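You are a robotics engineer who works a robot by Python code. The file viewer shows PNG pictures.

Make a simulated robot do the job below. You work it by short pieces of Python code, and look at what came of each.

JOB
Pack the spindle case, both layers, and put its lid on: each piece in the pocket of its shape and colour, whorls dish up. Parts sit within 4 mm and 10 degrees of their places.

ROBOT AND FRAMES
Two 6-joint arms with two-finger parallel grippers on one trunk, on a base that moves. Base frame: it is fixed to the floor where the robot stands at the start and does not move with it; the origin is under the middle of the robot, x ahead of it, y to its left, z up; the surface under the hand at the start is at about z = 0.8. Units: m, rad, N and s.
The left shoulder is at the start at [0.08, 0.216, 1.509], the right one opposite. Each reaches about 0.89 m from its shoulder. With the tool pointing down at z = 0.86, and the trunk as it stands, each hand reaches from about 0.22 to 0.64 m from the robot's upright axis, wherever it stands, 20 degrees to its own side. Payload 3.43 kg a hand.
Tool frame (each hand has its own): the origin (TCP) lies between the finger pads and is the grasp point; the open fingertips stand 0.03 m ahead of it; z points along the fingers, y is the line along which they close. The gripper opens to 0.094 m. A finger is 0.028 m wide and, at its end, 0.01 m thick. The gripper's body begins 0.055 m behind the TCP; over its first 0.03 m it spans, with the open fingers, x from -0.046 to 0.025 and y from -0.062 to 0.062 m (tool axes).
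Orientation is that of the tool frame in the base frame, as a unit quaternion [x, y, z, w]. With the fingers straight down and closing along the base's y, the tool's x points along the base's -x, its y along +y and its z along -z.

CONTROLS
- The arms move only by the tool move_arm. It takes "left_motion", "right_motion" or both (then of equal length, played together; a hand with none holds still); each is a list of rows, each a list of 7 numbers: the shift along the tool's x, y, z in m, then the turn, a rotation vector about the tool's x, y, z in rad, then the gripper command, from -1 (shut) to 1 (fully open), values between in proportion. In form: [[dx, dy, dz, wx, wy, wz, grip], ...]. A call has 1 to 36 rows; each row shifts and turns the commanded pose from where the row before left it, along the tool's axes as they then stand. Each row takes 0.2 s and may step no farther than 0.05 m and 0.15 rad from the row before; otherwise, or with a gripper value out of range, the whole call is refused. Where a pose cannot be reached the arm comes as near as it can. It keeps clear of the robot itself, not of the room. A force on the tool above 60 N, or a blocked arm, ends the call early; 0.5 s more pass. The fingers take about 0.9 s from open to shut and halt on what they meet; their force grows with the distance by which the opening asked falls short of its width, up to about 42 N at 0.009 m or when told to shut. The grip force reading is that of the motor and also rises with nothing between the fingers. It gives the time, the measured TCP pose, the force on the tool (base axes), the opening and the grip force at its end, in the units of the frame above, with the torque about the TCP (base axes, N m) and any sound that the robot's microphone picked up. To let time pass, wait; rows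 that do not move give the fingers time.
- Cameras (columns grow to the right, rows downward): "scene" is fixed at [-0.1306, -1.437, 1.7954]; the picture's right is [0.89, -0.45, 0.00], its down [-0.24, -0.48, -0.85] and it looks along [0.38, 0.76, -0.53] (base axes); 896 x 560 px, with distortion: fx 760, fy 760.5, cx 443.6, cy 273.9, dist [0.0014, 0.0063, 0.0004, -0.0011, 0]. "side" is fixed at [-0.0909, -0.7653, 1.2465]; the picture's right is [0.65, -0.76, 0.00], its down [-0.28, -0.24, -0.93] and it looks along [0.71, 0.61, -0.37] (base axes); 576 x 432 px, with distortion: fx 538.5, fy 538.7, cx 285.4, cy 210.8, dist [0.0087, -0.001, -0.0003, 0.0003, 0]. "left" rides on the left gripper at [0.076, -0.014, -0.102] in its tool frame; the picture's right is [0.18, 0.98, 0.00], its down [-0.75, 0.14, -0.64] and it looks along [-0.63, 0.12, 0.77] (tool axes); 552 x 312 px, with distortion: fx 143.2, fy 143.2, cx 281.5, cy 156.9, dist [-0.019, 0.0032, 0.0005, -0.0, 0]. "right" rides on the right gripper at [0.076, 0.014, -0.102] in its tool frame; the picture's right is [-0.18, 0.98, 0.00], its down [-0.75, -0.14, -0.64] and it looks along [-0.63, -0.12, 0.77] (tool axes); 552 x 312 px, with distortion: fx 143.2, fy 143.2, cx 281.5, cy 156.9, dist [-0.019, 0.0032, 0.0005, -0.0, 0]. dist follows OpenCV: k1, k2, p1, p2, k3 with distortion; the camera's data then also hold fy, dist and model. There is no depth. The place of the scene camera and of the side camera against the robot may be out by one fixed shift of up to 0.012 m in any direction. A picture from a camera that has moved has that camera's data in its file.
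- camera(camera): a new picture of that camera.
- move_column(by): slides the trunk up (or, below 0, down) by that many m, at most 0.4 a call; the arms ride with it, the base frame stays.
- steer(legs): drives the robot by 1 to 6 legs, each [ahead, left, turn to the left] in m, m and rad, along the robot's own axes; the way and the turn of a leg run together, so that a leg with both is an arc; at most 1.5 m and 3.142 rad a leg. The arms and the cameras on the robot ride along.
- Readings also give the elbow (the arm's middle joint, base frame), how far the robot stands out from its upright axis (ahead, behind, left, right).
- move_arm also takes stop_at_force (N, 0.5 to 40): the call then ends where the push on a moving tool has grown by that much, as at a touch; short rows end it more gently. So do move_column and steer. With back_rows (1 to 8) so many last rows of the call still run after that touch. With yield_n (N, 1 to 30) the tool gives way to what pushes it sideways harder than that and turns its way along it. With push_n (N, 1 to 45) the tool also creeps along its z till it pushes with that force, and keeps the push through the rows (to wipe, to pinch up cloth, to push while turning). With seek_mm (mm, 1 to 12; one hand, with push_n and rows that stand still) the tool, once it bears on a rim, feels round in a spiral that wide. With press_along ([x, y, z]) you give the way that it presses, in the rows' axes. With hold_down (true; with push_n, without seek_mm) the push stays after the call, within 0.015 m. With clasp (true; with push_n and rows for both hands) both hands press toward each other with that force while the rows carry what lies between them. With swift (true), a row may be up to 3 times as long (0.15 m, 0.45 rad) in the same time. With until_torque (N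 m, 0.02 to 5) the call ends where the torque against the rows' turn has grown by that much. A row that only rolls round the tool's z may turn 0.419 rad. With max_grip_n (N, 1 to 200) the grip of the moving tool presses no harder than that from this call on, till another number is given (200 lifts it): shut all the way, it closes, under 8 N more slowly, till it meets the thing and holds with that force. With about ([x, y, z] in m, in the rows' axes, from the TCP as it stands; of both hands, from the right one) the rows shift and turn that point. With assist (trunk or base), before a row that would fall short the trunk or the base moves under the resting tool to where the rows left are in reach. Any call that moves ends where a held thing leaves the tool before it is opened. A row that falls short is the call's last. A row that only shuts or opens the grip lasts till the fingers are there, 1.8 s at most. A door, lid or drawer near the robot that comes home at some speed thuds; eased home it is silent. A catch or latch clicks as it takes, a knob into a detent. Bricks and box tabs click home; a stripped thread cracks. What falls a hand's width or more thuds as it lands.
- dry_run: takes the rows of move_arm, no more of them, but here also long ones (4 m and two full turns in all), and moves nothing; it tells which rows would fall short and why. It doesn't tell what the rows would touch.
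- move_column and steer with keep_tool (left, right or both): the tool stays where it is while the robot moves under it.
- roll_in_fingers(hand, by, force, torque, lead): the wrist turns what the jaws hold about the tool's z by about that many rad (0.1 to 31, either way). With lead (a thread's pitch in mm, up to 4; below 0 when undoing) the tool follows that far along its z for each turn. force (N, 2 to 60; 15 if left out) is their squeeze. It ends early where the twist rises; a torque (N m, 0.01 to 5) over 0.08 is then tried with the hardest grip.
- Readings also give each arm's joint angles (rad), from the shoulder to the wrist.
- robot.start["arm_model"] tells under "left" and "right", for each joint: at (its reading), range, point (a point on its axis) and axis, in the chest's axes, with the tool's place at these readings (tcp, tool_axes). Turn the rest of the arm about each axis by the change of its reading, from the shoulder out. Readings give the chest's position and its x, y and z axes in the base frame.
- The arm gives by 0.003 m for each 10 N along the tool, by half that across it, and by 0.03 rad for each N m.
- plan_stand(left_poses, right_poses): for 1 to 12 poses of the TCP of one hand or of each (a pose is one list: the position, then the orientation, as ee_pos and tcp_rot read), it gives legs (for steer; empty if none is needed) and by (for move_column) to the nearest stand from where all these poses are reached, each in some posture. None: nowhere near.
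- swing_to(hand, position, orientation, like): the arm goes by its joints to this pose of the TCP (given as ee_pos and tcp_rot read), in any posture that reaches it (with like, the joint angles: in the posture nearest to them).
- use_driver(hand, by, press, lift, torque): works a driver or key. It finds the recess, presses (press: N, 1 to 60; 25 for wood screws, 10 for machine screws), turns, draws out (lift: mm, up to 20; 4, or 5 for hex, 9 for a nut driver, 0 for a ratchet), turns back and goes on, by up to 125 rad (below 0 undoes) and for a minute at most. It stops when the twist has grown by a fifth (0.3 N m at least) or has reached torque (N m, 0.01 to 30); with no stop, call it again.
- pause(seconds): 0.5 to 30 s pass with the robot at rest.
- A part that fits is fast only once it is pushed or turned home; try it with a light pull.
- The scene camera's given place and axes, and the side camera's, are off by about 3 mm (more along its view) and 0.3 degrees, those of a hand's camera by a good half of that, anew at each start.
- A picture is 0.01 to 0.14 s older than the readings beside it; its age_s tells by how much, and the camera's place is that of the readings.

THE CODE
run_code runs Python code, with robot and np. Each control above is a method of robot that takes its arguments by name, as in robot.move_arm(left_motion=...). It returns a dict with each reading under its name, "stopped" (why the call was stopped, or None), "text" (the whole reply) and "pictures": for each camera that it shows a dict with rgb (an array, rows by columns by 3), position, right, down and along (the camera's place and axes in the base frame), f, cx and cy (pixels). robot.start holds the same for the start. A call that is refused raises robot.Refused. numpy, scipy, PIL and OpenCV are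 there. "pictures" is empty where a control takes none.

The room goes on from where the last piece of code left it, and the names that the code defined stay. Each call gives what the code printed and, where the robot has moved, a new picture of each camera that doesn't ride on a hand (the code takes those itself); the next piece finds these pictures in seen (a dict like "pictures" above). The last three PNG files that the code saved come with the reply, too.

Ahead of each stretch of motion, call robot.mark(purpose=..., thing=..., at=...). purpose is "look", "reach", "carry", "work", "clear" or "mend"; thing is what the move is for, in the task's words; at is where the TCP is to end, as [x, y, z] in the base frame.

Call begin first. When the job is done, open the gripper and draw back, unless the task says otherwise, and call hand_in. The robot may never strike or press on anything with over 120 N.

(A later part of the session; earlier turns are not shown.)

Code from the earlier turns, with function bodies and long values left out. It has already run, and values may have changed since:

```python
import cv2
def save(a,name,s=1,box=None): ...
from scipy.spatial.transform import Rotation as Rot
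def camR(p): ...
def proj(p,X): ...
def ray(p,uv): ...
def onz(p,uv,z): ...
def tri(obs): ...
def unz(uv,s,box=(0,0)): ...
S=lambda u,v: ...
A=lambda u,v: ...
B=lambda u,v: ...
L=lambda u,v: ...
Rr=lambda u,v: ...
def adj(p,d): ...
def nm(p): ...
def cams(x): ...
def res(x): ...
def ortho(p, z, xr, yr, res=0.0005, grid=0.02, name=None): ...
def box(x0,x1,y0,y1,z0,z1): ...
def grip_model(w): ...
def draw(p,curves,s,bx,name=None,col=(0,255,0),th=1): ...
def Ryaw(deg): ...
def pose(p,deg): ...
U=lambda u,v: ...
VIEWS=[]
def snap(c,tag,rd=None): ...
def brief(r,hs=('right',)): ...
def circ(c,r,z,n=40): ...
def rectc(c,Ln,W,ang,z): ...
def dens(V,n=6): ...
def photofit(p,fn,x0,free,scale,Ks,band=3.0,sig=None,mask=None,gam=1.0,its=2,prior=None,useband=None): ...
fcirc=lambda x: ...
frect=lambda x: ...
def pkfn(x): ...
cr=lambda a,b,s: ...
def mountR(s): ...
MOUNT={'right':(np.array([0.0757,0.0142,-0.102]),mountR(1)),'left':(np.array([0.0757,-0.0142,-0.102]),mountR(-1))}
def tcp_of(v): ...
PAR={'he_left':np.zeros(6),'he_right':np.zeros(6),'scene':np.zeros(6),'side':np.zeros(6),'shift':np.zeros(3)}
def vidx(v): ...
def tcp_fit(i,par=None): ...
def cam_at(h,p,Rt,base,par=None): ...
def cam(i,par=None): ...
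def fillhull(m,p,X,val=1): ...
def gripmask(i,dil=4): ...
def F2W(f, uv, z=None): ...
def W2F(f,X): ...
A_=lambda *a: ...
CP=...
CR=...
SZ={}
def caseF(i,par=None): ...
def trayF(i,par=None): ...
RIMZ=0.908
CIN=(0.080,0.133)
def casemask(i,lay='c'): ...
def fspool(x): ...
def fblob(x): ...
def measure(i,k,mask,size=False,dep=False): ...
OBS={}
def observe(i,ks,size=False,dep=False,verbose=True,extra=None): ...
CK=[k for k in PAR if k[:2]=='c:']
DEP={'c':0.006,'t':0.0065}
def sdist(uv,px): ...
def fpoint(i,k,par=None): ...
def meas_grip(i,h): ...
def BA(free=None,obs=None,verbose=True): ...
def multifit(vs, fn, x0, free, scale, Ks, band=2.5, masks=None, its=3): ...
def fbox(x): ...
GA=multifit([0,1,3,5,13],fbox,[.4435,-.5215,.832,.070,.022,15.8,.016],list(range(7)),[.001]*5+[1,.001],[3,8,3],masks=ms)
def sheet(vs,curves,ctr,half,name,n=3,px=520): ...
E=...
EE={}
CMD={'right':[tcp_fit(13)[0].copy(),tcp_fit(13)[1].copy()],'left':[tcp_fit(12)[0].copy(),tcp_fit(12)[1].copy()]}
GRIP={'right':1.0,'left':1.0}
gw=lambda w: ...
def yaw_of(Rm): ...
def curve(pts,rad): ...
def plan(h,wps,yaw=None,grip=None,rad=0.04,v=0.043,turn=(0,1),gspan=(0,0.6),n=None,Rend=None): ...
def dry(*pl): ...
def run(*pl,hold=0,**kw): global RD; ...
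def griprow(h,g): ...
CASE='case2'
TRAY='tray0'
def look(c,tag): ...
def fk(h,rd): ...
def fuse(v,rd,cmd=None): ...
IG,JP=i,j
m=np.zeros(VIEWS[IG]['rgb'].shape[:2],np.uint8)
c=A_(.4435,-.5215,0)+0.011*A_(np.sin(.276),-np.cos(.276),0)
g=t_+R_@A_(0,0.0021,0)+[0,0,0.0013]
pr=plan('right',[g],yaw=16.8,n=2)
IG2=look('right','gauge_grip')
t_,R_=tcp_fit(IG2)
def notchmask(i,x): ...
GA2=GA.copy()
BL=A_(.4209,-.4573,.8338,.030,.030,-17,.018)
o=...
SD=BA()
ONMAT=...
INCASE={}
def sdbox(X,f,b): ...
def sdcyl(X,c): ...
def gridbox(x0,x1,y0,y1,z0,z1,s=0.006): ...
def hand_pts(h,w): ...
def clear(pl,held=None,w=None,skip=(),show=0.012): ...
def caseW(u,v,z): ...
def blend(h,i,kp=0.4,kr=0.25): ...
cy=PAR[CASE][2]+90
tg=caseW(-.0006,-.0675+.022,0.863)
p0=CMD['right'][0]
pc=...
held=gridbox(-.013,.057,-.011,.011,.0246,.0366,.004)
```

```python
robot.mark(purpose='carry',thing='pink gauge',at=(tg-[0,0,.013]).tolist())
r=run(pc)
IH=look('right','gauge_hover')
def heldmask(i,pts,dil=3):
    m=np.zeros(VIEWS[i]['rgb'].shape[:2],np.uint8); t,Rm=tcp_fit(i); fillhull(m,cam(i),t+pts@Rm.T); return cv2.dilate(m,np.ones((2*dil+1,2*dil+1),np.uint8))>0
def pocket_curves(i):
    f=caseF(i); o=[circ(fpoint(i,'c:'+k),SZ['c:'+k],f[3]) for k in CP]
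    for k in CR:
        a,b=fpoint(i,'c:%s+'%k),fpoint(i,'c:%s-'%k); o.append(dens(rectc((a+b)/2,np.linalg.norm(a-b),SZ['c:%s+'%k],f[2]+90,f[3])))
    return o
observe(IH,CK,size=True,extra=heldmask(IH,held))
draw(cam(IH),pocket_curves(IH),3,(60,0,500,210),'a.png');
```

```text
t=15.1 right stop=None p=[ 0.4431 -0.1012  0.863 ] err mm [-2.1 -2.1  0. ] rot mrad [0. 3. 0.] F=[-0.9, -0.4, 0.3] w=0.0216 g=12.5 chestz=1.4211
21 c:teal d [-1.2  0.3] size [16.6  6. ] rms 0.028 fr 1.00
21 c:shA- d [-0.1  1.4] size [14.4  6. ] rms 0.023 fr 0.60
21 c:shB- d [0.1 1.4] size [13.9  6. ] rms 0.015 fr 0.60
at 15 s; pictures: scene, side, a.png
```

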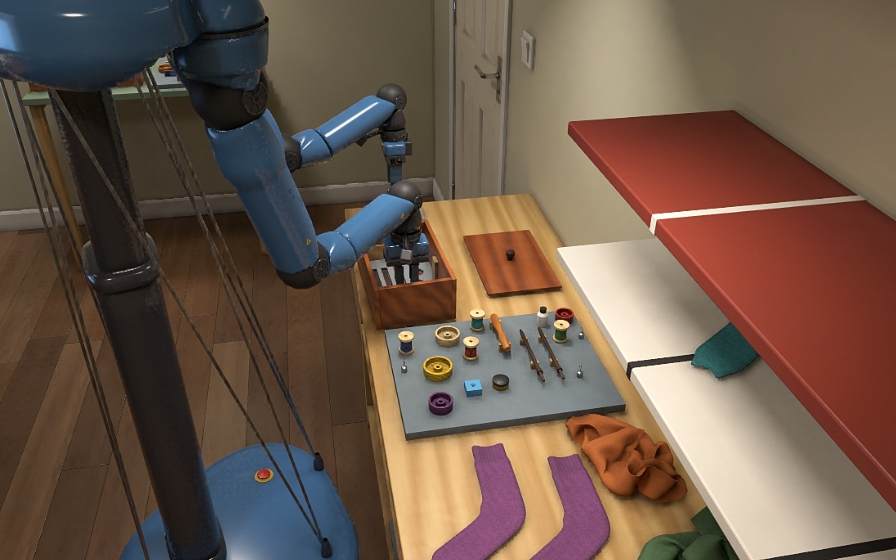

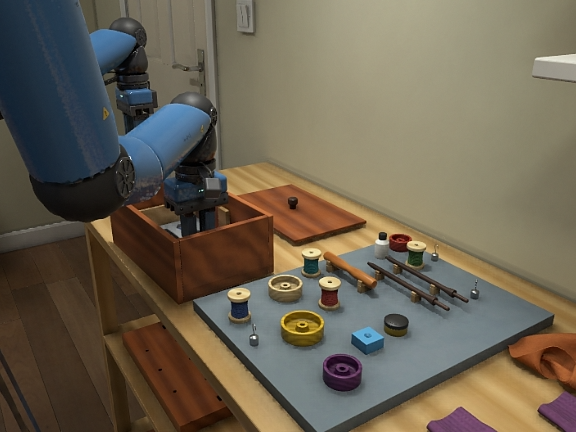

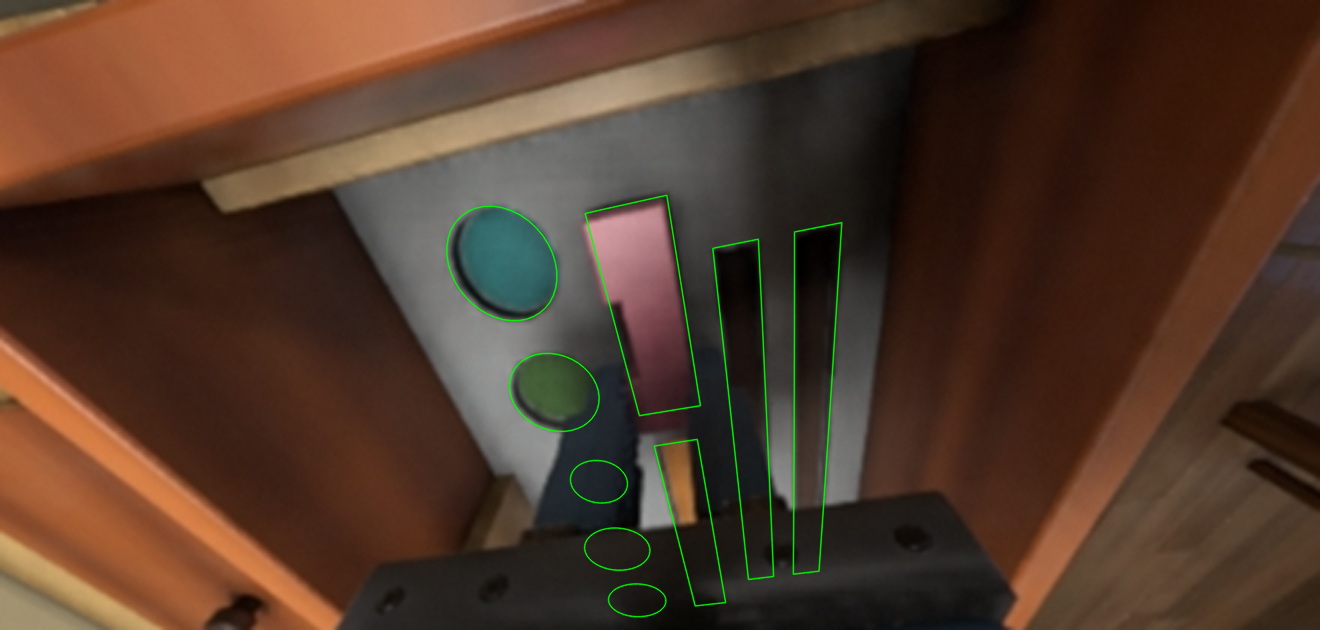

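```python
def measure2(i,k,mask,need=0.45):
    p=cam(i); X=fpoint(i,k); o=photofit(p,fcirc,[*X,SZ[k],DEP[k[0]]],[0,1],[.001]*5,[3,1,3],mask=mask)
    if o and o['frac']>need:
        OBS[(i,k)]=(proj(p,o['x'][:3])[0],0.35,o); print(i,k,((o['x'][:2]-X[:2])*1000).round(1),round(o['rms'],3),round(o['frac'],2))
measure2(IH,'c:green',gripmask(IH,3)|heldmask(IH,held)|casemask(IH))
SD=BA(verbose=False)
for k in ('he_right','zc','case2','v%d'%IH,'c:shA-','c:shB-','c:pink-','c:pink+','c:teal'): print(k,PAR[k],SD[k]*1000)
def in_hand_gauge(i):
    t,Rm=tcp_fit(i); c=t+Rm@A_(.022,0,.0246); x=A_(*c,.0695,.0215,yaw_of(Rm),.012)
    o=photofit(cam(i),fbox,x,[0,1,3,4,5],[.001]*5+[1,.001],[8,8,8],mask=gripmask(i,2)|notchmask(i,x),its=3); x=o['x']
    print('in tool',Rm.T@(x[:3]-t),x[3:5],'yaw',x[5]-yaw_of(Rm),round(o['rms'],3)); return x
in_hand_gauge(IG2); x=in_hand_gauge(IH)
print('gauge in case frame',W2F(caseF(IH),x),x[5]-90-PAR[CASE][2],x[2]); t,Rm=tcp_fit(IH); print(t,Rot.from_matrix(Rm@Ryaw(cy).T).as_rotvec()*1000)
draw(cam(IH),pocket_curves(IH)+[fbox(x)[1]],7,(200,50,350,180),'a.png');
```

```text
21 c:green [-1.3 -0. ] 0.026 0.53
he_right [-0.0022  0.0003 -0.0001 -0.0018 -0.0016  0.002 ] [0.2625 0.1421 0.2742 0.8896 1.5421 0.9606]
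zc [0.8192] [0.4273]
case2 [  0.4556  -0.0547 -12.6786] [ 0.3716  0.3679 95.782 ]
v21 [ 0.0003 -0.0002  0.0006 -0.0001 -0.0001  0.    ] [0.3632 0.371  0.379  0.9961 0.9952 0.9931]
c:shA- [-0.0315 -0.0857] [0.2441 0.3435]
c:shB- [-0.0564 -0.0856] [0.2703 0.3534]
c:pink- [-0.0009 -0.1035] [0.2507 0.4302]
c:pink+ [-0.0009 -0.0318] [0.2358 0.2611]
c:teal [ 0.0414 -0.0939] [0.1383 0.207 ]
in tool [0.0221 0.0001 0.0246] [0.0689 0.0213] yaw 0.16376317384505157 0.025
in tool [0.0218 0.0001 0.0246] [0.0688 0.0211] yaw 0.0011545236002348247 0.031
gauge in case frame [-0.0009 -0.0697] 0.08065036335857201 0.8388748802778763
[ 0.4442 -0.1012  0.8635] [1.0191 2.5206 1.4696]
at 15 s; pictures: a.png
```

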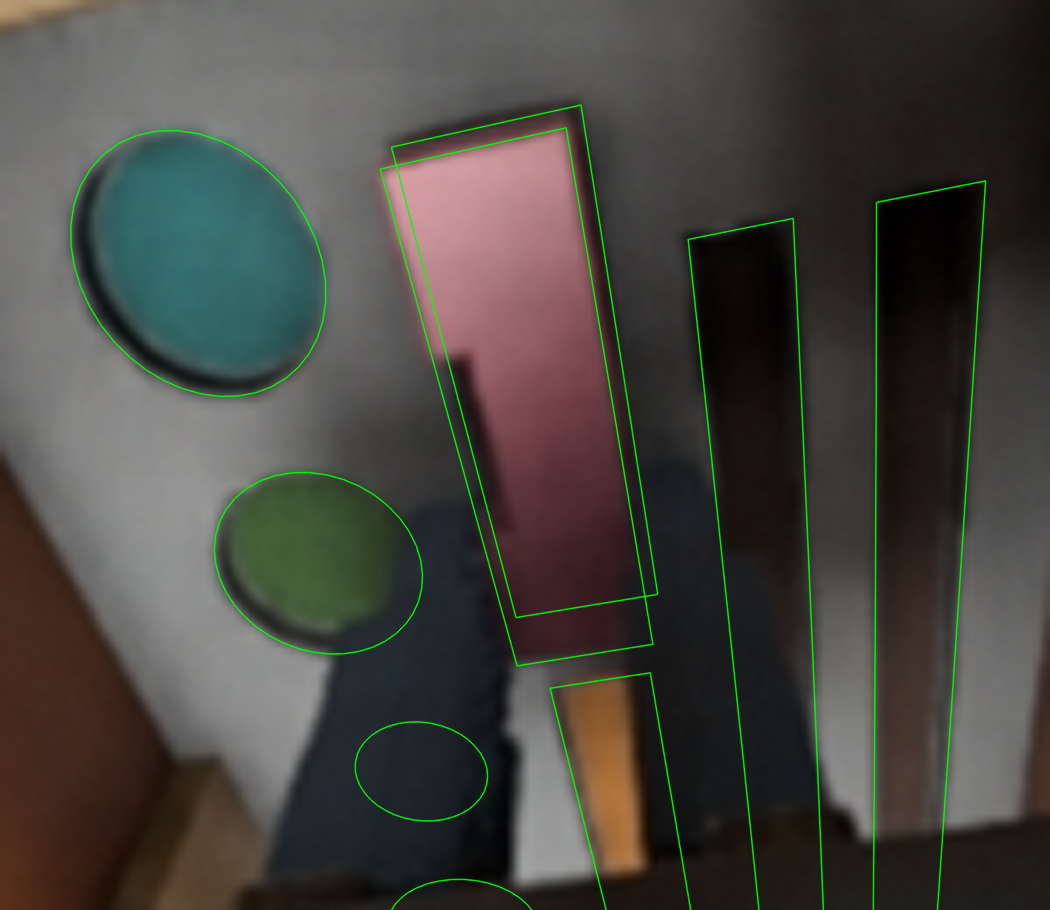

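```python
def seat(h,dxy,dz,free,step=0.002,f=4,dyaw=0):
    # dxy, dz in base axes; 'free' is the part of the way down that is in free air
    p0,Rm=CMD[h]; zs=[free*0.35,free*0.7,free] if free>0.006 else [free*0.5,free]; k=len(zs)
    rest=dz-free; n=max(1,int(np.ceil(rest/step))); zs+=[free+rest*(j+1)/n for j in range(n)]
    fr=[0.7]+[1]*(len(zs)-1)
    Ps=[p0]+[p0+A_(dxy[0]*a,dxy[1]*a,-z) for a,z in zip(fr,zs)]; Rs=[Rm]+[Rot.from_euler('z',dyaw*a,degrees=True).as_matrix()@Rm for a in fr]
    rows=[[*map(float,Rs[j].T@(Ps[j+1]-Ps[j])),*map(float,Rot.from_matrix(Rs[j].T@Rs[j+1]).as_rotvec()),GRIP[h]] for j in range(len(zs))]
    return run(dict(h=h,rows=rows,p=Ps[-1],R=Rs[-1],g=GRIP[h]),stop_at_force=f)
blend('right',IH)
tgt=(fpoint(IH,'c:pink+')+fpoint(IH,'c:pink-'))/2; d=tgt[:2]-x[:2]; print(d)
r=seat('right',d,0.0142,0.005)
I2=look('right','gauge_seat')
observe(I2,CK,extra=heldmask(I2,held)); measure2(I2,'c:green',gripmask(I2,3)|heldmask(I2,held)|casemask(I2))
BA(free=['v%d'%I2],obs=[k for k in OBS if k[0]==I2])
x=in_hand_gauge(I2); print('gauge in case frame',W2F(caseF(I2),x),x[5]-90-PAR[CASE][2],x[2],tcp_fit(I2)[0])
draw(cam(I2),pocket_curves(I2),5,(200,40,350,180),'a.png');
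```

```text
[0.0005 0.002 ]
t=17.2 right stop=stopped in row 7 (right hand): the force on the tool changed by as much as was asked; the commanded pose now lies on the row's line, as far along as the tool got p=[ 0.4445 -0.0985  0.8515] err mm [-0.8 -0.6  2.5] rot mrad [ 0.  2. -0.] F=[-0.5, -0.6, 1.1] w=0.0216 g=12.5 chestz=1.4211
22 c:teal d [-0.9  0.8] size [17.  6.] rms 0.029 fr 1.00
22 c:shA- d [-0.4  0.6] size [14.  6.] rms 0.016 fr 0.60
22 c:shB- d [-0.1  0.5] size [14.  6.] rms 0.012 fr 0.62
22 c:green [-0.5  0.5] 0.027 0.57
view 22 right n 4 rms px 0.14 []
in tool [0.0218 0.0003 0.0246] [0.069  0.0212] yaw 0.5177727580828702 0.032
gauge in case frame [-0.0009 -0.0673] 0.605889562249331 0.8270056600051455 [ 0.445  -0.099   0.8516]
at 17 s; pictures: scene, side, a.png
```

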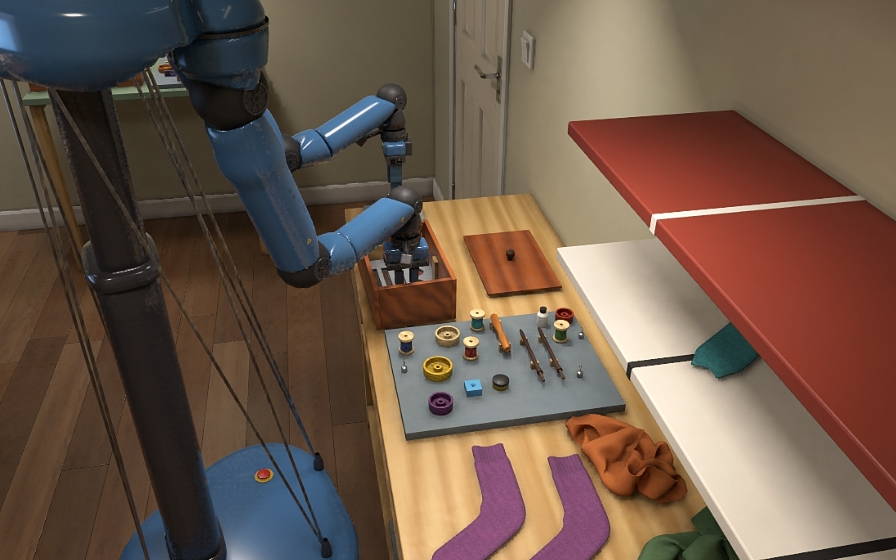

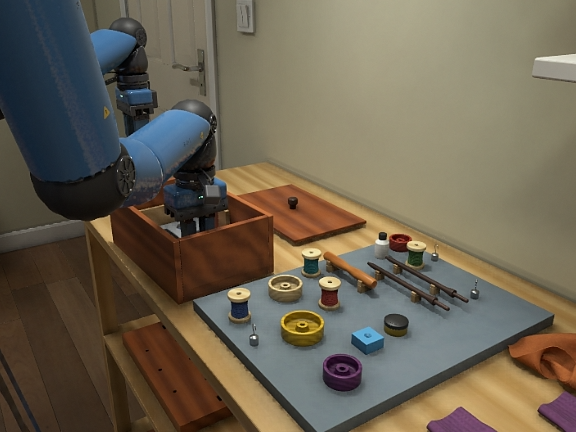

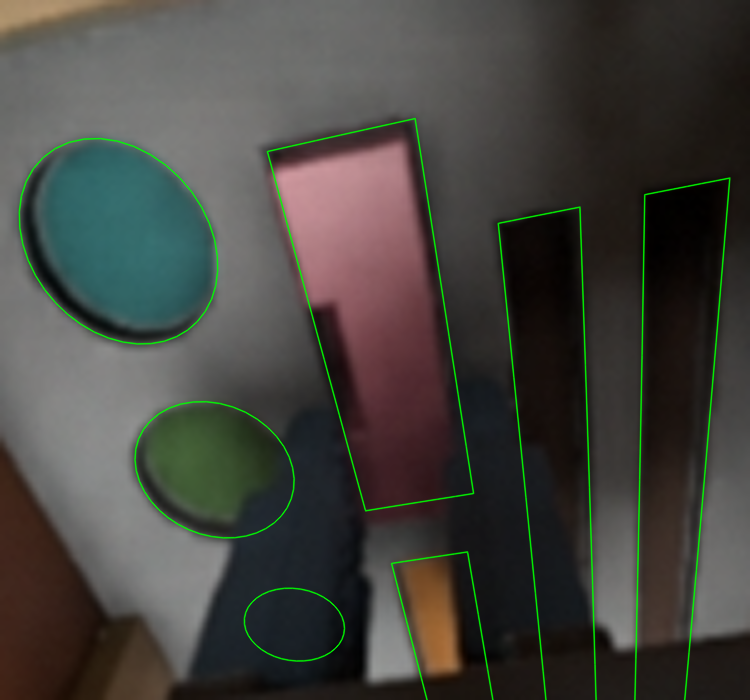

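```python
CMD['right'][0]=tcp_fit(I2)[0].copy()
def release(h,w,thing):
    robot.mark(purpose='clear',thing=thing,at=(CMD[h][0]+[0,0,0.05]).round(4).tolist()); return run(griprow(h,gw(w)))
def plan_out(g,yaw,w,zc=0.956,via=None,over=0.06,h='right'):
    p0=CMD[h][0]; pts=[A_(p0[0],p0[1],zc)]
    if via is not None: pts.append(A_(*via))
    pts+=[g+[0,0,over],g]
    return plan(h,pts,yaw=yaw,grip=gw(w),rad=[0.03]+[0.08]*(via is not None)+[0.035],turn=(0.2,0.8),gspan=(0.2,0.6))
release('right',0.030,'pink gauge')
SH1=(EE['sh1tip']+EE['sh1end'])/2; g=A_(SH1[0],SH1[1],0.8605)
pr=plan_out(g,74,0.021,via=[0.50,-0.24,0.958]); clear(pr)
robot.mark(purpose='reach',thing='spindle shaft',at=g.round(4).tolist())
r=run(pr); I1=look('right','sh1_pre'); blend('right',I1)
t,Rm=tcp_fit(I1); print(t,[Rm.T@(EE[k]-t) for k in('sh1tip','sh1end')])
draw(cam(I1),[np.linspace(EE['sh1tip'],EE['sh1end'],9)],4,(170,0,400,200),'a.png');
```

```text
t=17.8 right stop=None p=[ 0.4447 -0.0985  0.8515] err mm [-0.3  0.5 -0.1] rot mrad [ 1.  1. -0.] F=[0.0, -0.4, 0.1] w=0.0301 g=0.0 chestz=1.4211
rows 15 clearance mm: {'hand-insert': (4.6, 0)}
t=21.1 right stop=None p=[ 0.5721 -0.4248  0.8606] err mm [0.  1.7 0.1] rot mrad [ 3. -0. -3.] F=[0.2, -0.8, 0.1] w=0.0207 g=0.0 chestz=1.4211
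[ 0.5727 -0.4251  0.8608] [array([-0.0832,  0.0003,  0.0275]), array([0.0862, 0.    , 0.0272])]
at 21 s; pictures: scene, side, a.png
```

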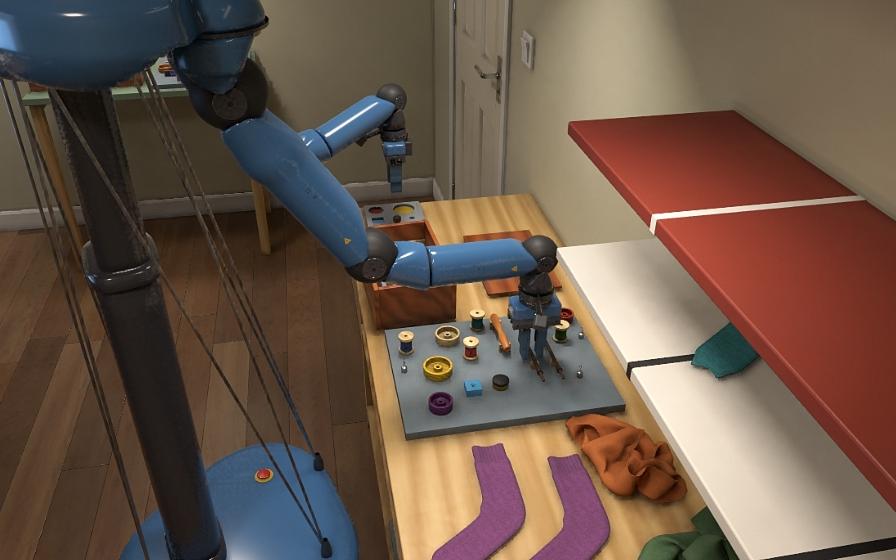

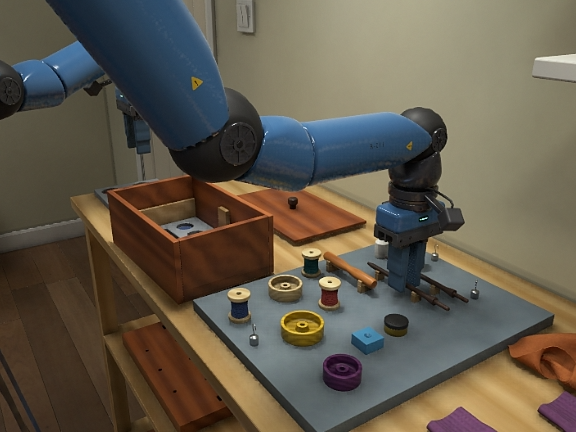

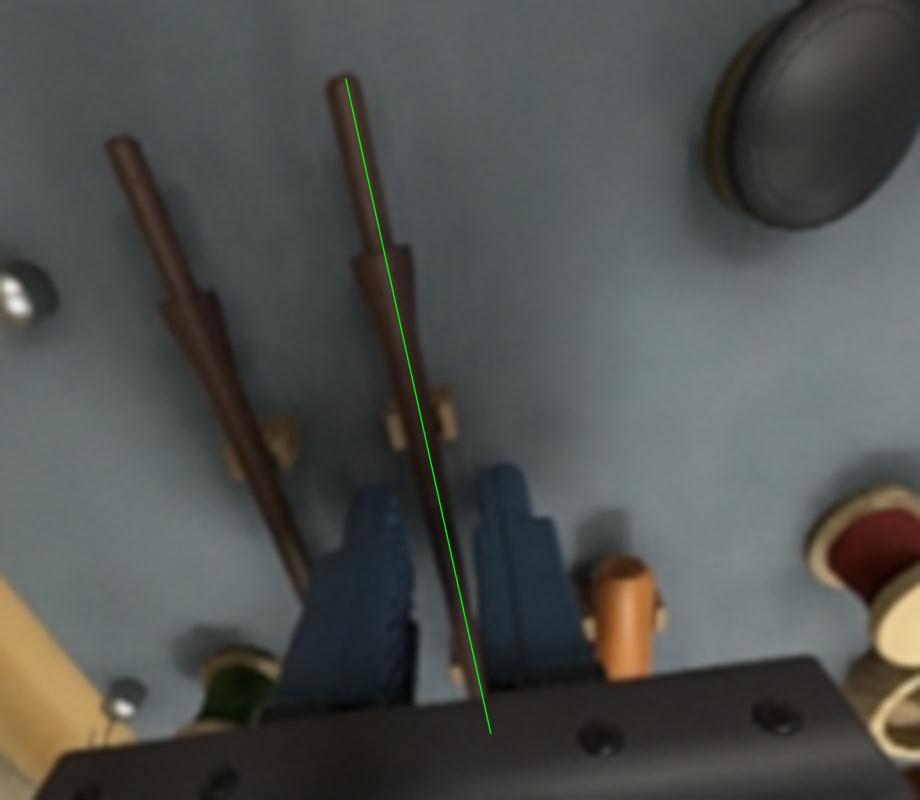

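```python
X,e=tri([(cam(i),u) for i,u in E['sh1end']]+[(cam(I1),unz((343,74),4,(170,0)))]); print(X,e); EE['sh1end']=X
X,e=tri([(cam(i),u) for i,u in E['sh2end']]+[(cam(I1),unz((121,137),4,(170,0)))]); print(X,e); EE['sh2end']=X
def close(h,thing,n=15,shift=None):
    g=CMD[h][0]+(0 if shift is None else shift)
    robot.mark(purpose='reach',thing=thing,at=g.round(4).tolist())
    if shift is None or np.linalg.norm(shift)<0.0007: return run(griprow(h,-1.),max_grip_n=n)
    q=plan(h,[g],n=2); q['rows'].append([0.]*6+[-1.]); q['g']=-1.; return run(q,max_grip_n=n)
t,Rm=tcp_fit(I1); dz=(EE['sh1end'][2]+EE['sh2end'][2])/2+0.027-t[2]; print('dz',dz)
r=close('right','spindle shaft',15,A_(0,0,dz) if abs(dz)>0.0008 else None)
I1=look('right','sh1_grip')
def rod_in_hand(i,x0,rad,z,ln=0.018,y0=0):
    # the end of a rod that points along the tool's +x
    t,Rm=tcp_fit(i); a=np.linspace(0,6.283,16)
    fn=lambda x:[t+np.vstack([np.stack([a*0+xx,x[1]+x[2]*s*np.cos(a),z+x[2]*s*np.sin(a)],1) for xx,s in((x[0],.7),(x[0]-.001,1),(x[0]-.05,1))])@Rm.T]
    keep=np.zeros(VIEWS[i]['rgb'].shape[:2],np.uint8); fillhull(keep,cam(i),t+gridbox(x0-ln,x0+.008,y0-.012,y0+.012,z,z+.0001)@Rm.T)
    o=photofit(cam(i),fn,[x0,y0,rad],[0,1,2],[.001,.001,.0005],[3,3],mask=keep==0,its=3); print('rod end',o['x'],round(o['rms'],3)); return o['x']
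t,Rm=tcp_fit(I1); ZS=(Rm.T@(EE['sh1end']-t))[2]; print(ZS)
e1=rod_in_hand(I1,.0865,.003,ZS)
def tilt(deg):  # hand leaning toward the case's far side
    v=A_(-np.sin(np.radians(PAR[CASE][2])),np.cos(np.radians(PAR[CASE][2])),0); return Rot.from_rotvec(v*np.radians(deg)).as_matrix()@Ryaw(PAR[CASE][2]+90)
def plan_in(tg,Rend=None,yaw=None,zc=0.958,via=None,lift=0.06,h='right',back=(0,0),rad=0.03):
    p0=CMD[h][0]; pts=[p0+[0,0,lift]]
    if via is not None: pts.append(A_(*via))
    pts+=[A_(tg[0]+back[0],tg[1]+back[1],zc),tg]
    return plan(h,pts,yaw=yaw,Rend=Rend,rad=[0.035]+[0.08]*(via is not None)+[rad],turn=(0.1,0.7))
LS=0.1695; Rt=tilt(5); cen=A_(e1[0]-LS/2,0,ZS)
tg=caseW(-.0564,0,0.834)-Rt@cen
held=gridbox(e1[0]-LS,e1[0],-.006,.006,ZS-.006,ZS+.006,.004)
pc=plan_in(tg,Rend=Rt,via=[0.50,-0.29,0.957],zc=0.958,back=(0.012,0.004)); clear(pc,held,w=.008,show=0.02)
```

```text
[ 0.5487 -0.5082  0.8337] [array([-0.6, -0.1]), array([0. , 0.2]), array([-0.3,  0.3]), array([0.3, 0.4])]
[ 0.5872 -0.5191  0.8339] [array([-0.2, -0.3]), array([-0.1,  0.3]), array([-0.1,  0.1]), array([0. , 0.4])]
dz 4.584378442029635e-05
t=22.7 right stop=None p=[ 0.5725 -0.4248  0.8603] err mm [ 0.2  1.1 -0.3] rot mrad [-4. -6. -1.] F=[-1.4, 0.0, 0.1] w=0.0067 g=30.8 chestz=1.4211
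0.026571017796233415
rod end [ 0.0864 -0.0001  0.0031] 0.017
rows 17 clearance mm: {'hand-nearwall': (6.7, 16), 'hand-rightwall': (18.2, 8), 'hand-insert': (10.1, 16), 'held-farwall': (13.0, 6), 'held-nearwall': (17.1, 16), 'held-rightwall': (12.8, 6), 'held-insert': (8.3, 16)}
at 23 s; pictures: scene, side
```

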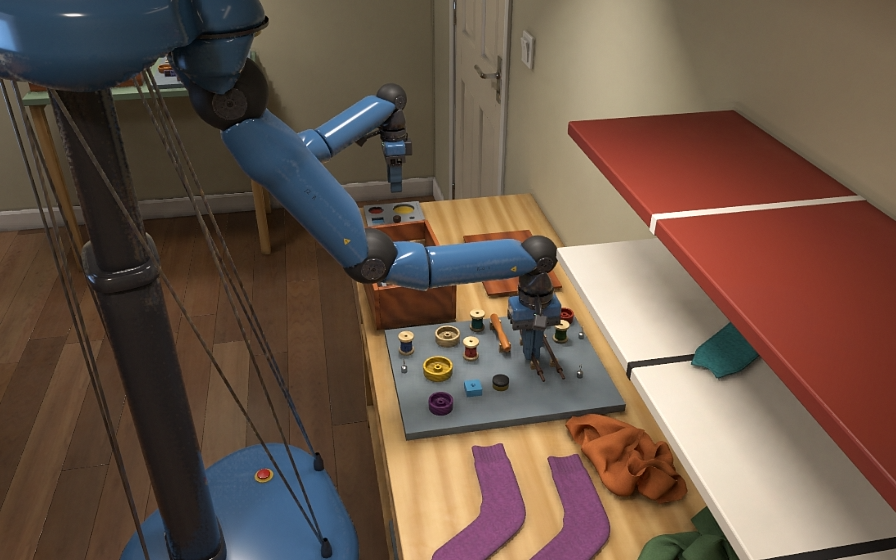

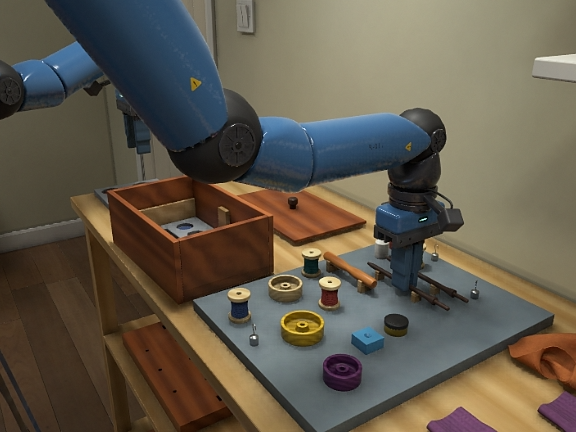

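```python
blend('right',I1,kr=0.1)
def ok(pl):
    r=robot.dry_run(**{pl['h']+'_motion':pl['rows']})
    if 'every row is in reach' in r['text']: return True
    print(r['text']); return False
pc=plan_in(tg,Rend=Rt,via=[0.525,-0.31,0.959],zc=0.956,back=(0.016,0.004)); clear(pc,held,w=.008,show=0.02)
def localize(i,extra,ks=None,partial=()):
    observe(i,ks or CK,extra=extra)
    m=gripmask(i,3)|extra|casemask(i,'c' if (ks or CK)[0][0]=='c' else 't')
    for k in partial:
        if (i,k) not in OBS: measure2(i,k,m)
    BA(free=['v%d'%i],obs=[k for k in OBS if k[0]==i]); print('corr mm',(PAR['v%d'%i]*1000).round(1),'tcp',tcp_fit(i)[0])
def placedmask(i,dil=2):
    m=np.zeros(VIEWS[i]['rgb'].shape[:2],np.uint8)
    for k,Q in PLACED.items(): fillhull(m,cam(i),np.c_[F2W(caseF(i),Q[:,:2])[:,:2],Q[:,2]])
    return cv2.dilate(m,np.ones((2*dil+1,2*dil+1),np.uint8))>0
PLACED={'gauge':gridbox(-.012,.010,-.1027,-.0327,.8195,.827,.01)}
if ok(pc):
    robot.mark(purpose='carry',thing='spindle shaft',at=(tg-[0,0,.008]).round(4).tolist())
    r=run(pc); IH=look('right','sh1_hover'); blend('right',IH)
    localize(IH,heldmask(IH,held,2)|placedmask(IH),partial=['c:green','c:white'])
    e=rod_in_hand(IH,e1[0],.003,ZS); t,Rm=tcp_fit(IH)
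    for q in (A_(e[0],e[1],ZS),A_(0,0,ZS),A_(e[0]-LS,-e[1],ZS)): X=t+Rm@q; print(W2F(caseF(IH),X),X[2])
    draw(cam(IH),pocket_curves(IH),4,(130,0,420,200),'a.png');
```

```text
rows 17 clearance mm: {'hand-farwall': (19.3, 8), 'hand-nearwall': (6.7, 16), 'hand-rightwall': (18.8, 9), 'hand-insert': (10.1, 16), 'held-farwall': (17.2, 7), 'held-nearwall': (17.1, 16), 'held-rightwall': (15.7, 11), 'held-insert': (8.3, 16)}
t=26.6 right stop=None p=[ 0.4034 -0.0421  0.8615] err mm [ 0.2 -0.9  1. ] rot mrad [-5.  0.  0.] F=[0.5, 0.4, -0.5] w=0.0067 g=31.0 chestz=1.4211
25 c:red d [0.3 0.4] size [17.  6.] rms 0.023 fr 0.71
25 c:white d [-0.3  0.2] size [12.8  6. ] rms 0.033 fr 1.00
25 c:green d [-0.3  0.3] size [17.  6.] rms 0.028 fr 1.00
25 c:teal d [-0.7  0.8] size [17.  6.] rms 0.032 fr 1.00
25 c:orange- d [-0.6  0.1] size [18.3  6. ] rms 0.025 fr 0.61
25 c:shA- d [-0.1  0.1] size [14.  6.] rms 0.023 fr 0.64
view 25 right n 6 rms px 0.30 [('c:teal', -0.7, -0.2)]
corr mm [ 0.1 -0.2  0.5 -0.5 -0.2 -0.7] tcp [ 0.4036 -0.0422  0.8616]
rod end [0.085  0.0026 0.0039] 0.033
[-0.0583 -0.0844] 0.835814675537317
[-0.0556  0.0006] 0.8351107216661093
[-0.053   0.0851] 0.8344095568528124
at 27 s; pictures: scene, side, a.png
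```

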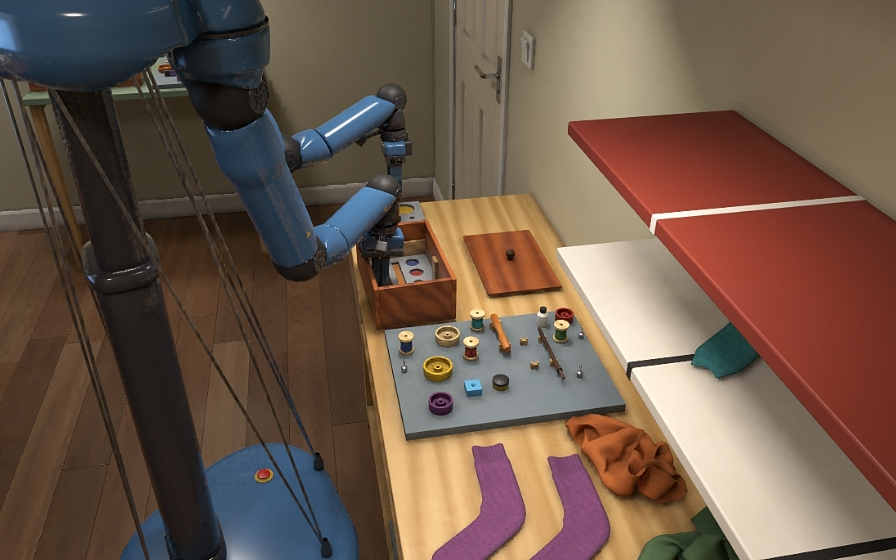

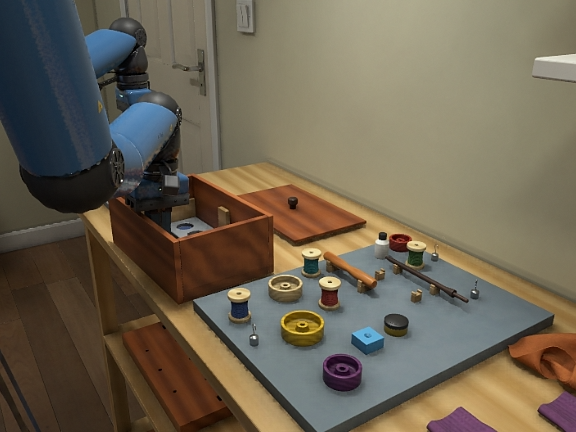

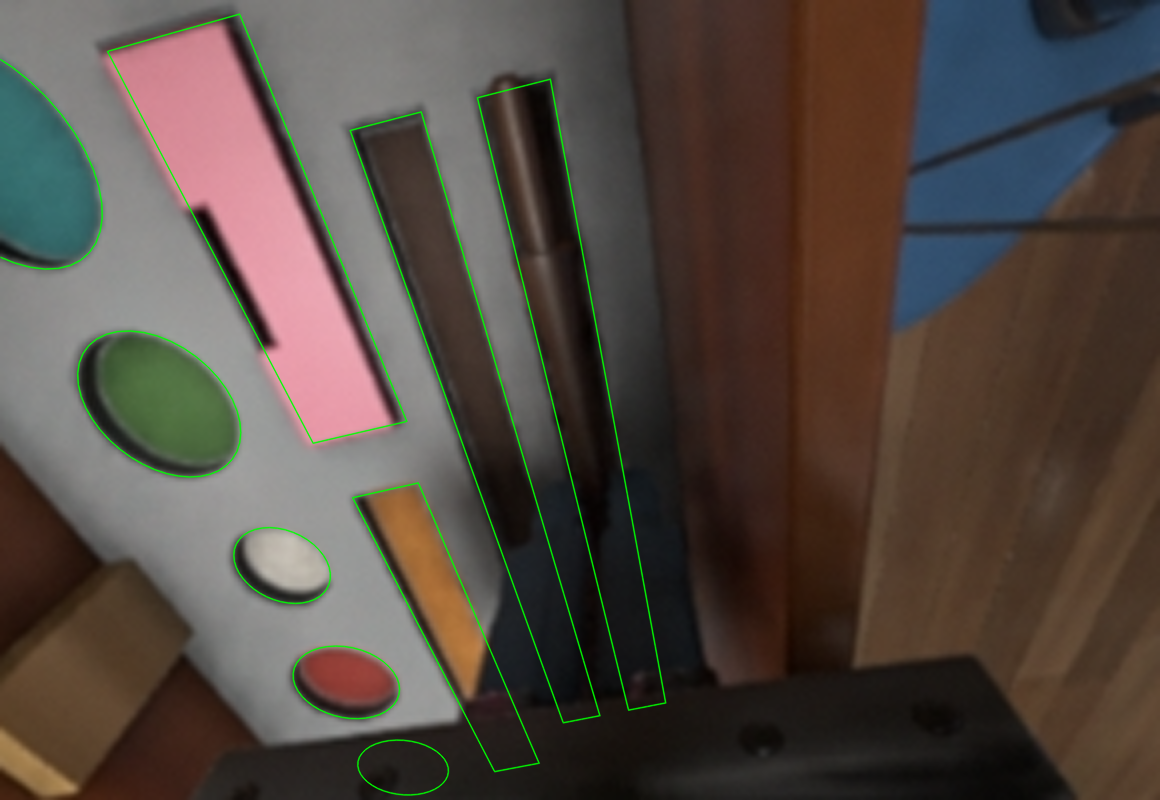

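```python
def dW(du,dv): return (caseW(du,dv,0)-caseW(0,0,0))[:2]
r=seat('right',dW(-0.0007,0.0009),0.0098,0.005,dyaw=0.35)
I2=look('right','sh1_seat'); localize(I2,heldmask(I2,held,2)|placedmask(I2),partial=['c:green','c:white'])
t,Rm=tcp_fit(I2)
for q in (A_(.0864,.0005,ZS),A_(0,0,ZS),A_(.0864-LS,-.0005,ZS)): X=t+Rm@q; print(W2F(caseF(I2),X),X[2])
```

```text
t=28.0 right stop=None p=[ 0.4023 -0.0399  0.8514] err mm [-0.5  0.6  0.5] rot mrad [-3. -4.  1.] F=[-0.9, -1.7, 3.8] w=0.0067 g=31.1 chestz=1.4214
26 c:white d [-0.8  0.7] size [12.8  6. ] rms 0.033 fr 1.00
26 c:green d [-0.6  1. ] size [17.  6.] rms 0.033 fr 1.00
26 c:teal d [-1.   1.5] size [17.  6.] rms 0.037 fr 0.90
26 c:orange- d [-0.8  0.8] size [18.3  6. ] rms 0.029 fr 0.59
26 c:shA- d [-0.4  0.8] size [14.  6.] rms 0.028 fr 0.63
view 26 right n 5 rms px 0.29 [('c:teal', -0.7, -0.3)]
corr mm [ 0.3 -0.9  0.7 -0.6 -0.3 -0.9] tcp [ 0.4017 -0.0411  0.8527]
[-0.0575 -0.0851] 0.8265876817272594
[-0.0577  0.0013] 0.8261813554768709
[-0.0579  0.0844] 0.8257889665931665
at 28 s; pictures: scene, side
```

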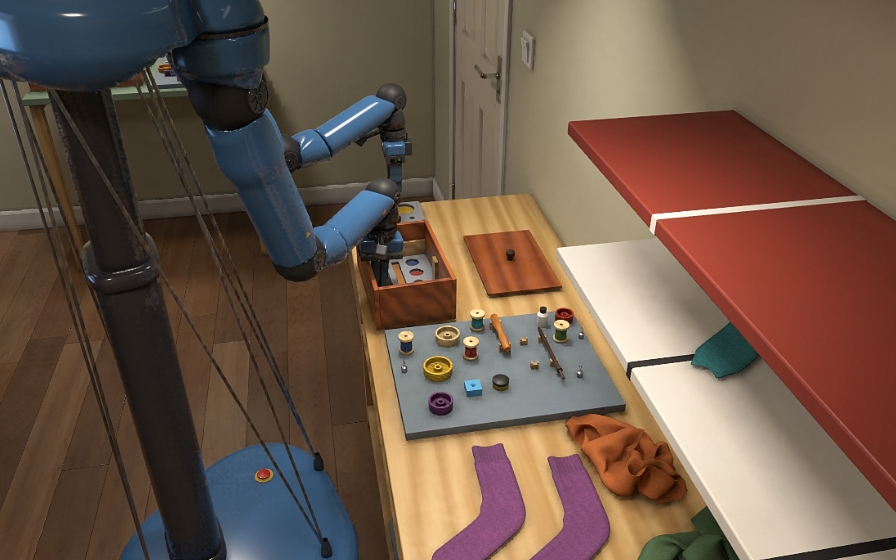

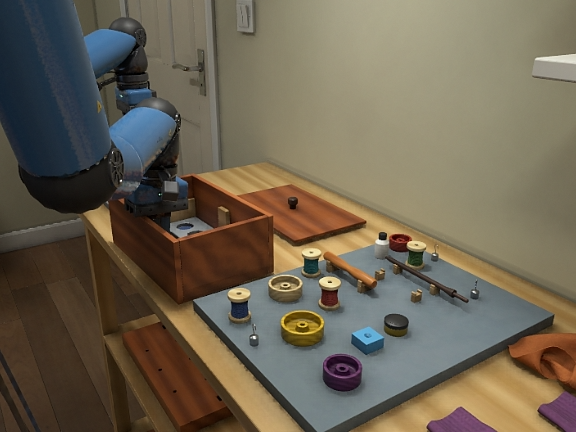

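```python
release('right',0.0135,'spindle shaft')
I2=look('right','sh1_rel'); blend('right',I2); localize(I2,heldmask(I2,held,2)|placedmask(I2),partial=['c:green','c:white'])
def bright(p,g=0.6):
    q=dict(p); q['rgb']=(255*(p['rgb']/255.)**g).astype(np.uint8); return q
draw(bright(cam(I2)),[np.linspace(caseW(-.0564,-.0848,.819),caseW(-.0564,.0848,.819),20)],4,(170,0,370,180),'a.png');
```

```text
t=28.8 right stop=None p=[ 0.4014 -0.0412  0.8525] err mm [-1.4 -0.7  1.6] rot mrad [-3. -4.  1.] F=[-2.0, 0.2, 4.1] w=0.0133 g=0.1 chestz=1.4213
27 c:white d [-0.2  0.4] size [12.8  6. ] rms 0.036 fr 1.00
27 c:green d [-0.1  0.5] size [17.  6.] rms 0.030 fr 1.00
27 c:teal d [-0.5  0.7] size [17.  6.] rms 0.034 fr 0.95
27 c:orange- d [-0.4  0.5] size [18.3  6. ] rms 0.029 fr 0.60
27 c:shA- d [-0.2  0.3] size [14.  6.] rms 0.030 fr 0.63
view 27 right n 5 rms px 0.22 []
corr mm [ 0.2 -0.4  0.2 -0.4 -0.1 -0.6] tcp [ 0.4011 -0.0408  0.853 ]
at 29 s; pictures: scene, side, a.png
```

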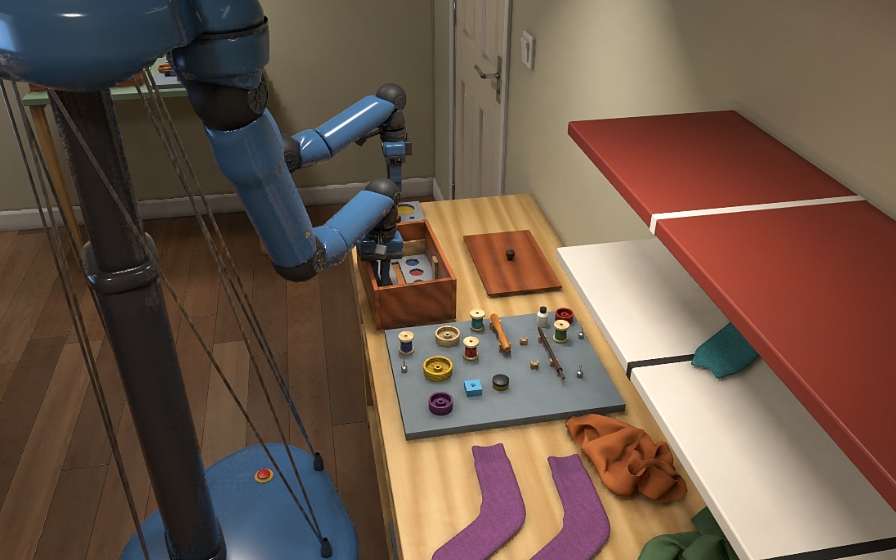

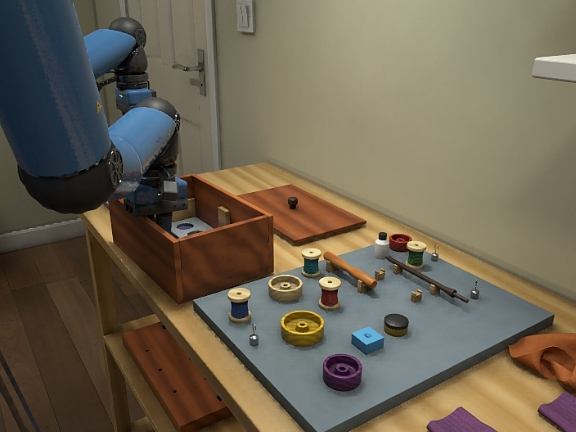

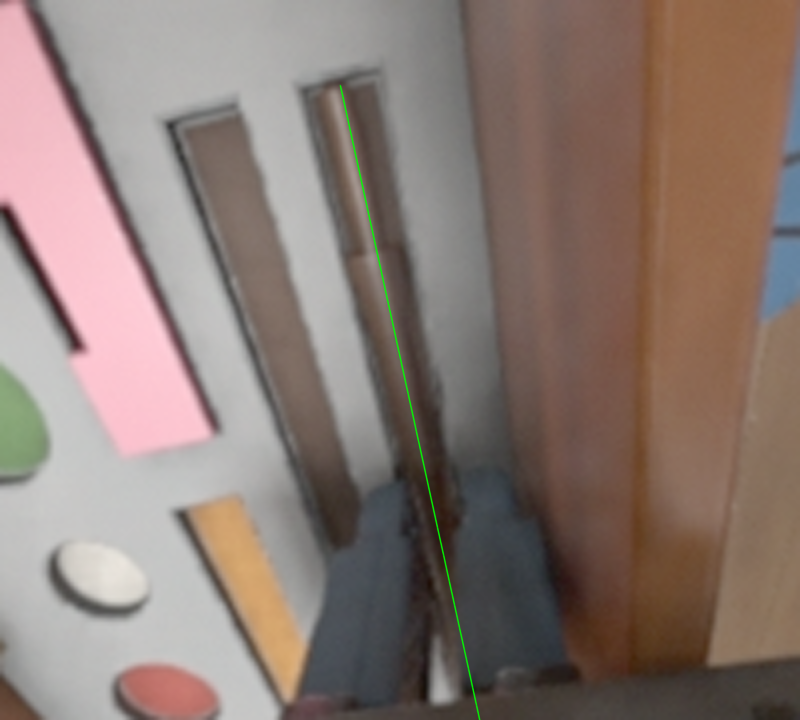

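```python
print(RD['right_torque'])
PLACED['sh1']=gridbox(-.0624,-.0504,-.085,.085,.8195,.825,.01)
def plan_out(g,yaw,w,zc=0.956,via=None,over=0.06,h='right',back=(0,0)):
    p0=CMD[h][0]; pts=[A_(p0[0]+back[0],p0[1]+back[1],zc)]
    if via is not None: pts.append(A_(*via))
    pts+=[g+[0,0,over],g]
    return plan(h,pts,yaw=yaw,grip=gw(w),rad=[0.03]+[0.08]*(via is not None)+[0.035],turn=(0.15,0.75),gspan=(0.22,0.6))
SH2=(EE['sh2tip']+EE['sh2end'])/2; g=A_(SH2[0],SH2[1],0.8608)
pr=plan_out(g,74.1,0.021,via=[0.52,-0.25,0.958],back=(0.014,0),zc=0.954); clear(pr)
if ok(pr):
    robot.mark(purpose='reach',thing='second spindle shaft',at=g.round(4).tolist())
    r=run(pr); I1=look('right','sh2_pre'); blend('right',I1)
    t,Rm=tcp_fit(I1); print(t,[Rm.T@(EE[k]-t) for k in('sh2tip','sh2end')]); ZS=0.8338; ZS=t[2]-ZS
    e1=rod_in_hand(I1,.085,.003,ZS)
    draw(cam(I1),[np.linspace(EE['sh2tip'],EE['sh2end'],9)],3,(170,0,400,200),'a.png');
```

```text
[0.0, 0.02, -0.02]
rows 17 clearance mm: {'hand-nearwall': (3.0, 0), 'hand-insert': (3.4, 0)}
t=32.6 right stop=None p=[ 0.6122 -0.4372  0.8625] err mm [1.8 0.5 1.7] rot mrad [2. 1. 7.] F=[-0.4, -0.5, 0.4] w=0.0205 g=0.1 chestz=1.4213
[ 0.6116 -0.4371  0.8626] [array([-0.0836,  0.0003,  0.0292]), array([0.0855, 0.0014, 0.0286])]
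rod end [0.0855 0.0005 0.0031] 0.023
at 33 s; pictures: scene, side, a.png
```

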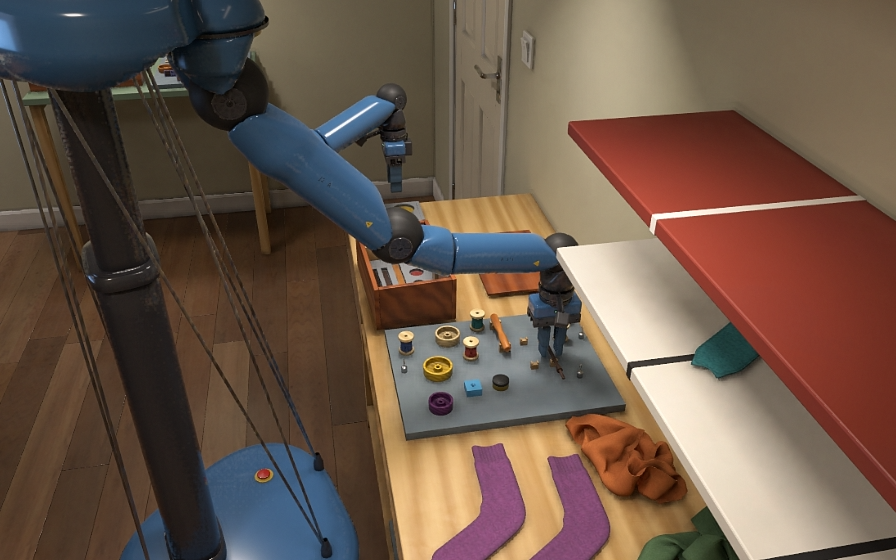

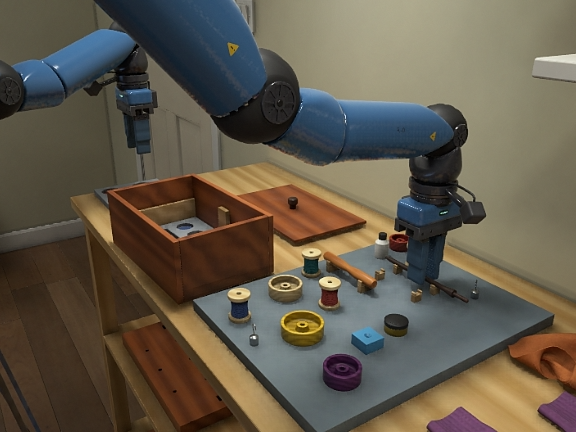

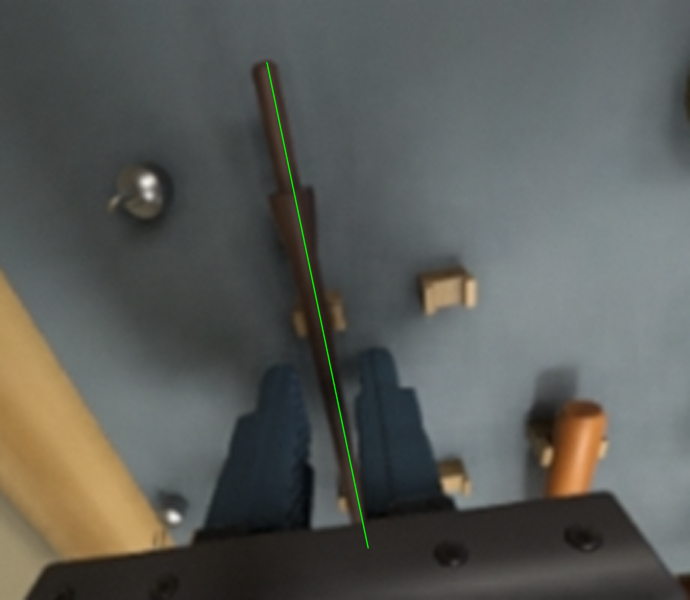

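```python
CMD['right'][0]=t.copy()
r=close('right','second spindle shaft',15,Rm@A_(0,0.0005,0)+A_(0,0,-0.0017))
I1=look('right','sh2_grip'); t,Rm=tcp_fit(I1); ZS=t[2]-0.8338; print(ZS); e1=rod_in_hand(I1,.0855,.003,ZS); blend('right',I1,kr=0.15)
Rt=tilt(3); cen=A_(e1[0]-LS/2,0,ZS); tg=caseW(-.0315,0,0.834)-Rt@cen
held=gridbox(e1[0]-LS,e1[0],-.006,.006,ZS-.006,ZS+.006,.004)
pc=plan_in(tg,Rend=Rt,via=[0.545,-0.32,0.962],zc=0.959,back=(0.010,0.004),lift=0.07); clear(pc,held,w=.008,show=0.016)
if 0.004<r['right_width']<0.009 and ok(pc):
    robot.mark(purpose='carry',thing='second spindle shaft',at=(tg-[0,0,.008]).round(4).tolist())
    r=run(pc); IH=look('right','sh2_hover'); blend('right',IH)
    localize(IH,heldmask(IH,held,2)|placedmask(IH),partial=['c:green','c:white'])
    t,Rm=tcp_fit(IH)
    for q in (A_(e1[0],e1[1],ZS),A_(0,0,ZS),A_(e1[0]-LS,-e1[1],ZS)): X=t+Rm@q; print(W2F(caseF(IH),X),X[2])
    draw(bright(cam(IH)),[t+np.linspace(A_(e1[0],e1[1],ZS),A_(0,0,ZS),5)@Rm.T],4,(170,0,370,180),'a.png');
```

```text
t=34.6 right stop=None p=[ 0.6105 -0.438   0.8584] err mm [-0.6 -1.  -2.5] rot mrad [ 2.  4. -5.] F=[1.4, -0.6, 0.3] w=0.0070 g=32.4 chestz=1.4213
0.02545316294512423
rod end [ 0.085  -0.0001  0.0031] 0.02
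rows 17 clearance mm: {'hand-nearwall': (9.4, 16), 'hand-insert': (9.5, 16), 'held-insert': (8.5, 16)}
t=38.4 right stop=None p=[ 0.4249 -0.0492  0.8566] err mm [-1.3 -1.4 -2.8] rot mrad [ 3. -1. -1.] F=[0.5, 0.7, 0.4] w=0.0070 g=32.1 chestz=1.4213
30 c:white d [-0.5  0.1] size [12.8  6. ] rms 0.038 fr 1.00
30 c:green d [-0.4  0.4] size [17.  6.] rms 0.030 fr 1.00
30 c:teal d [-0.9  0.9] size [17.  6.] rms 0.031 fr 0.90
30 c:orange- d [-0.6  0.2] size [18.3  6. ] rms 0.019 fr 0.45
view 30 right n 4 rms px 0.19 []
corr mm [ 0.2 -0.5  0.7 -0.4 -0.1  0.2] tcp [ 0.425  -0.0491  0.8575]
[-0.0322 -0.0863] 0.8318572294742589
[-0.0323 -0.0012] 0.8320476427564325
[-0.0324  0.0832] 0.8322368125596303
at 38 s; pictures: scene, side, a.png
```

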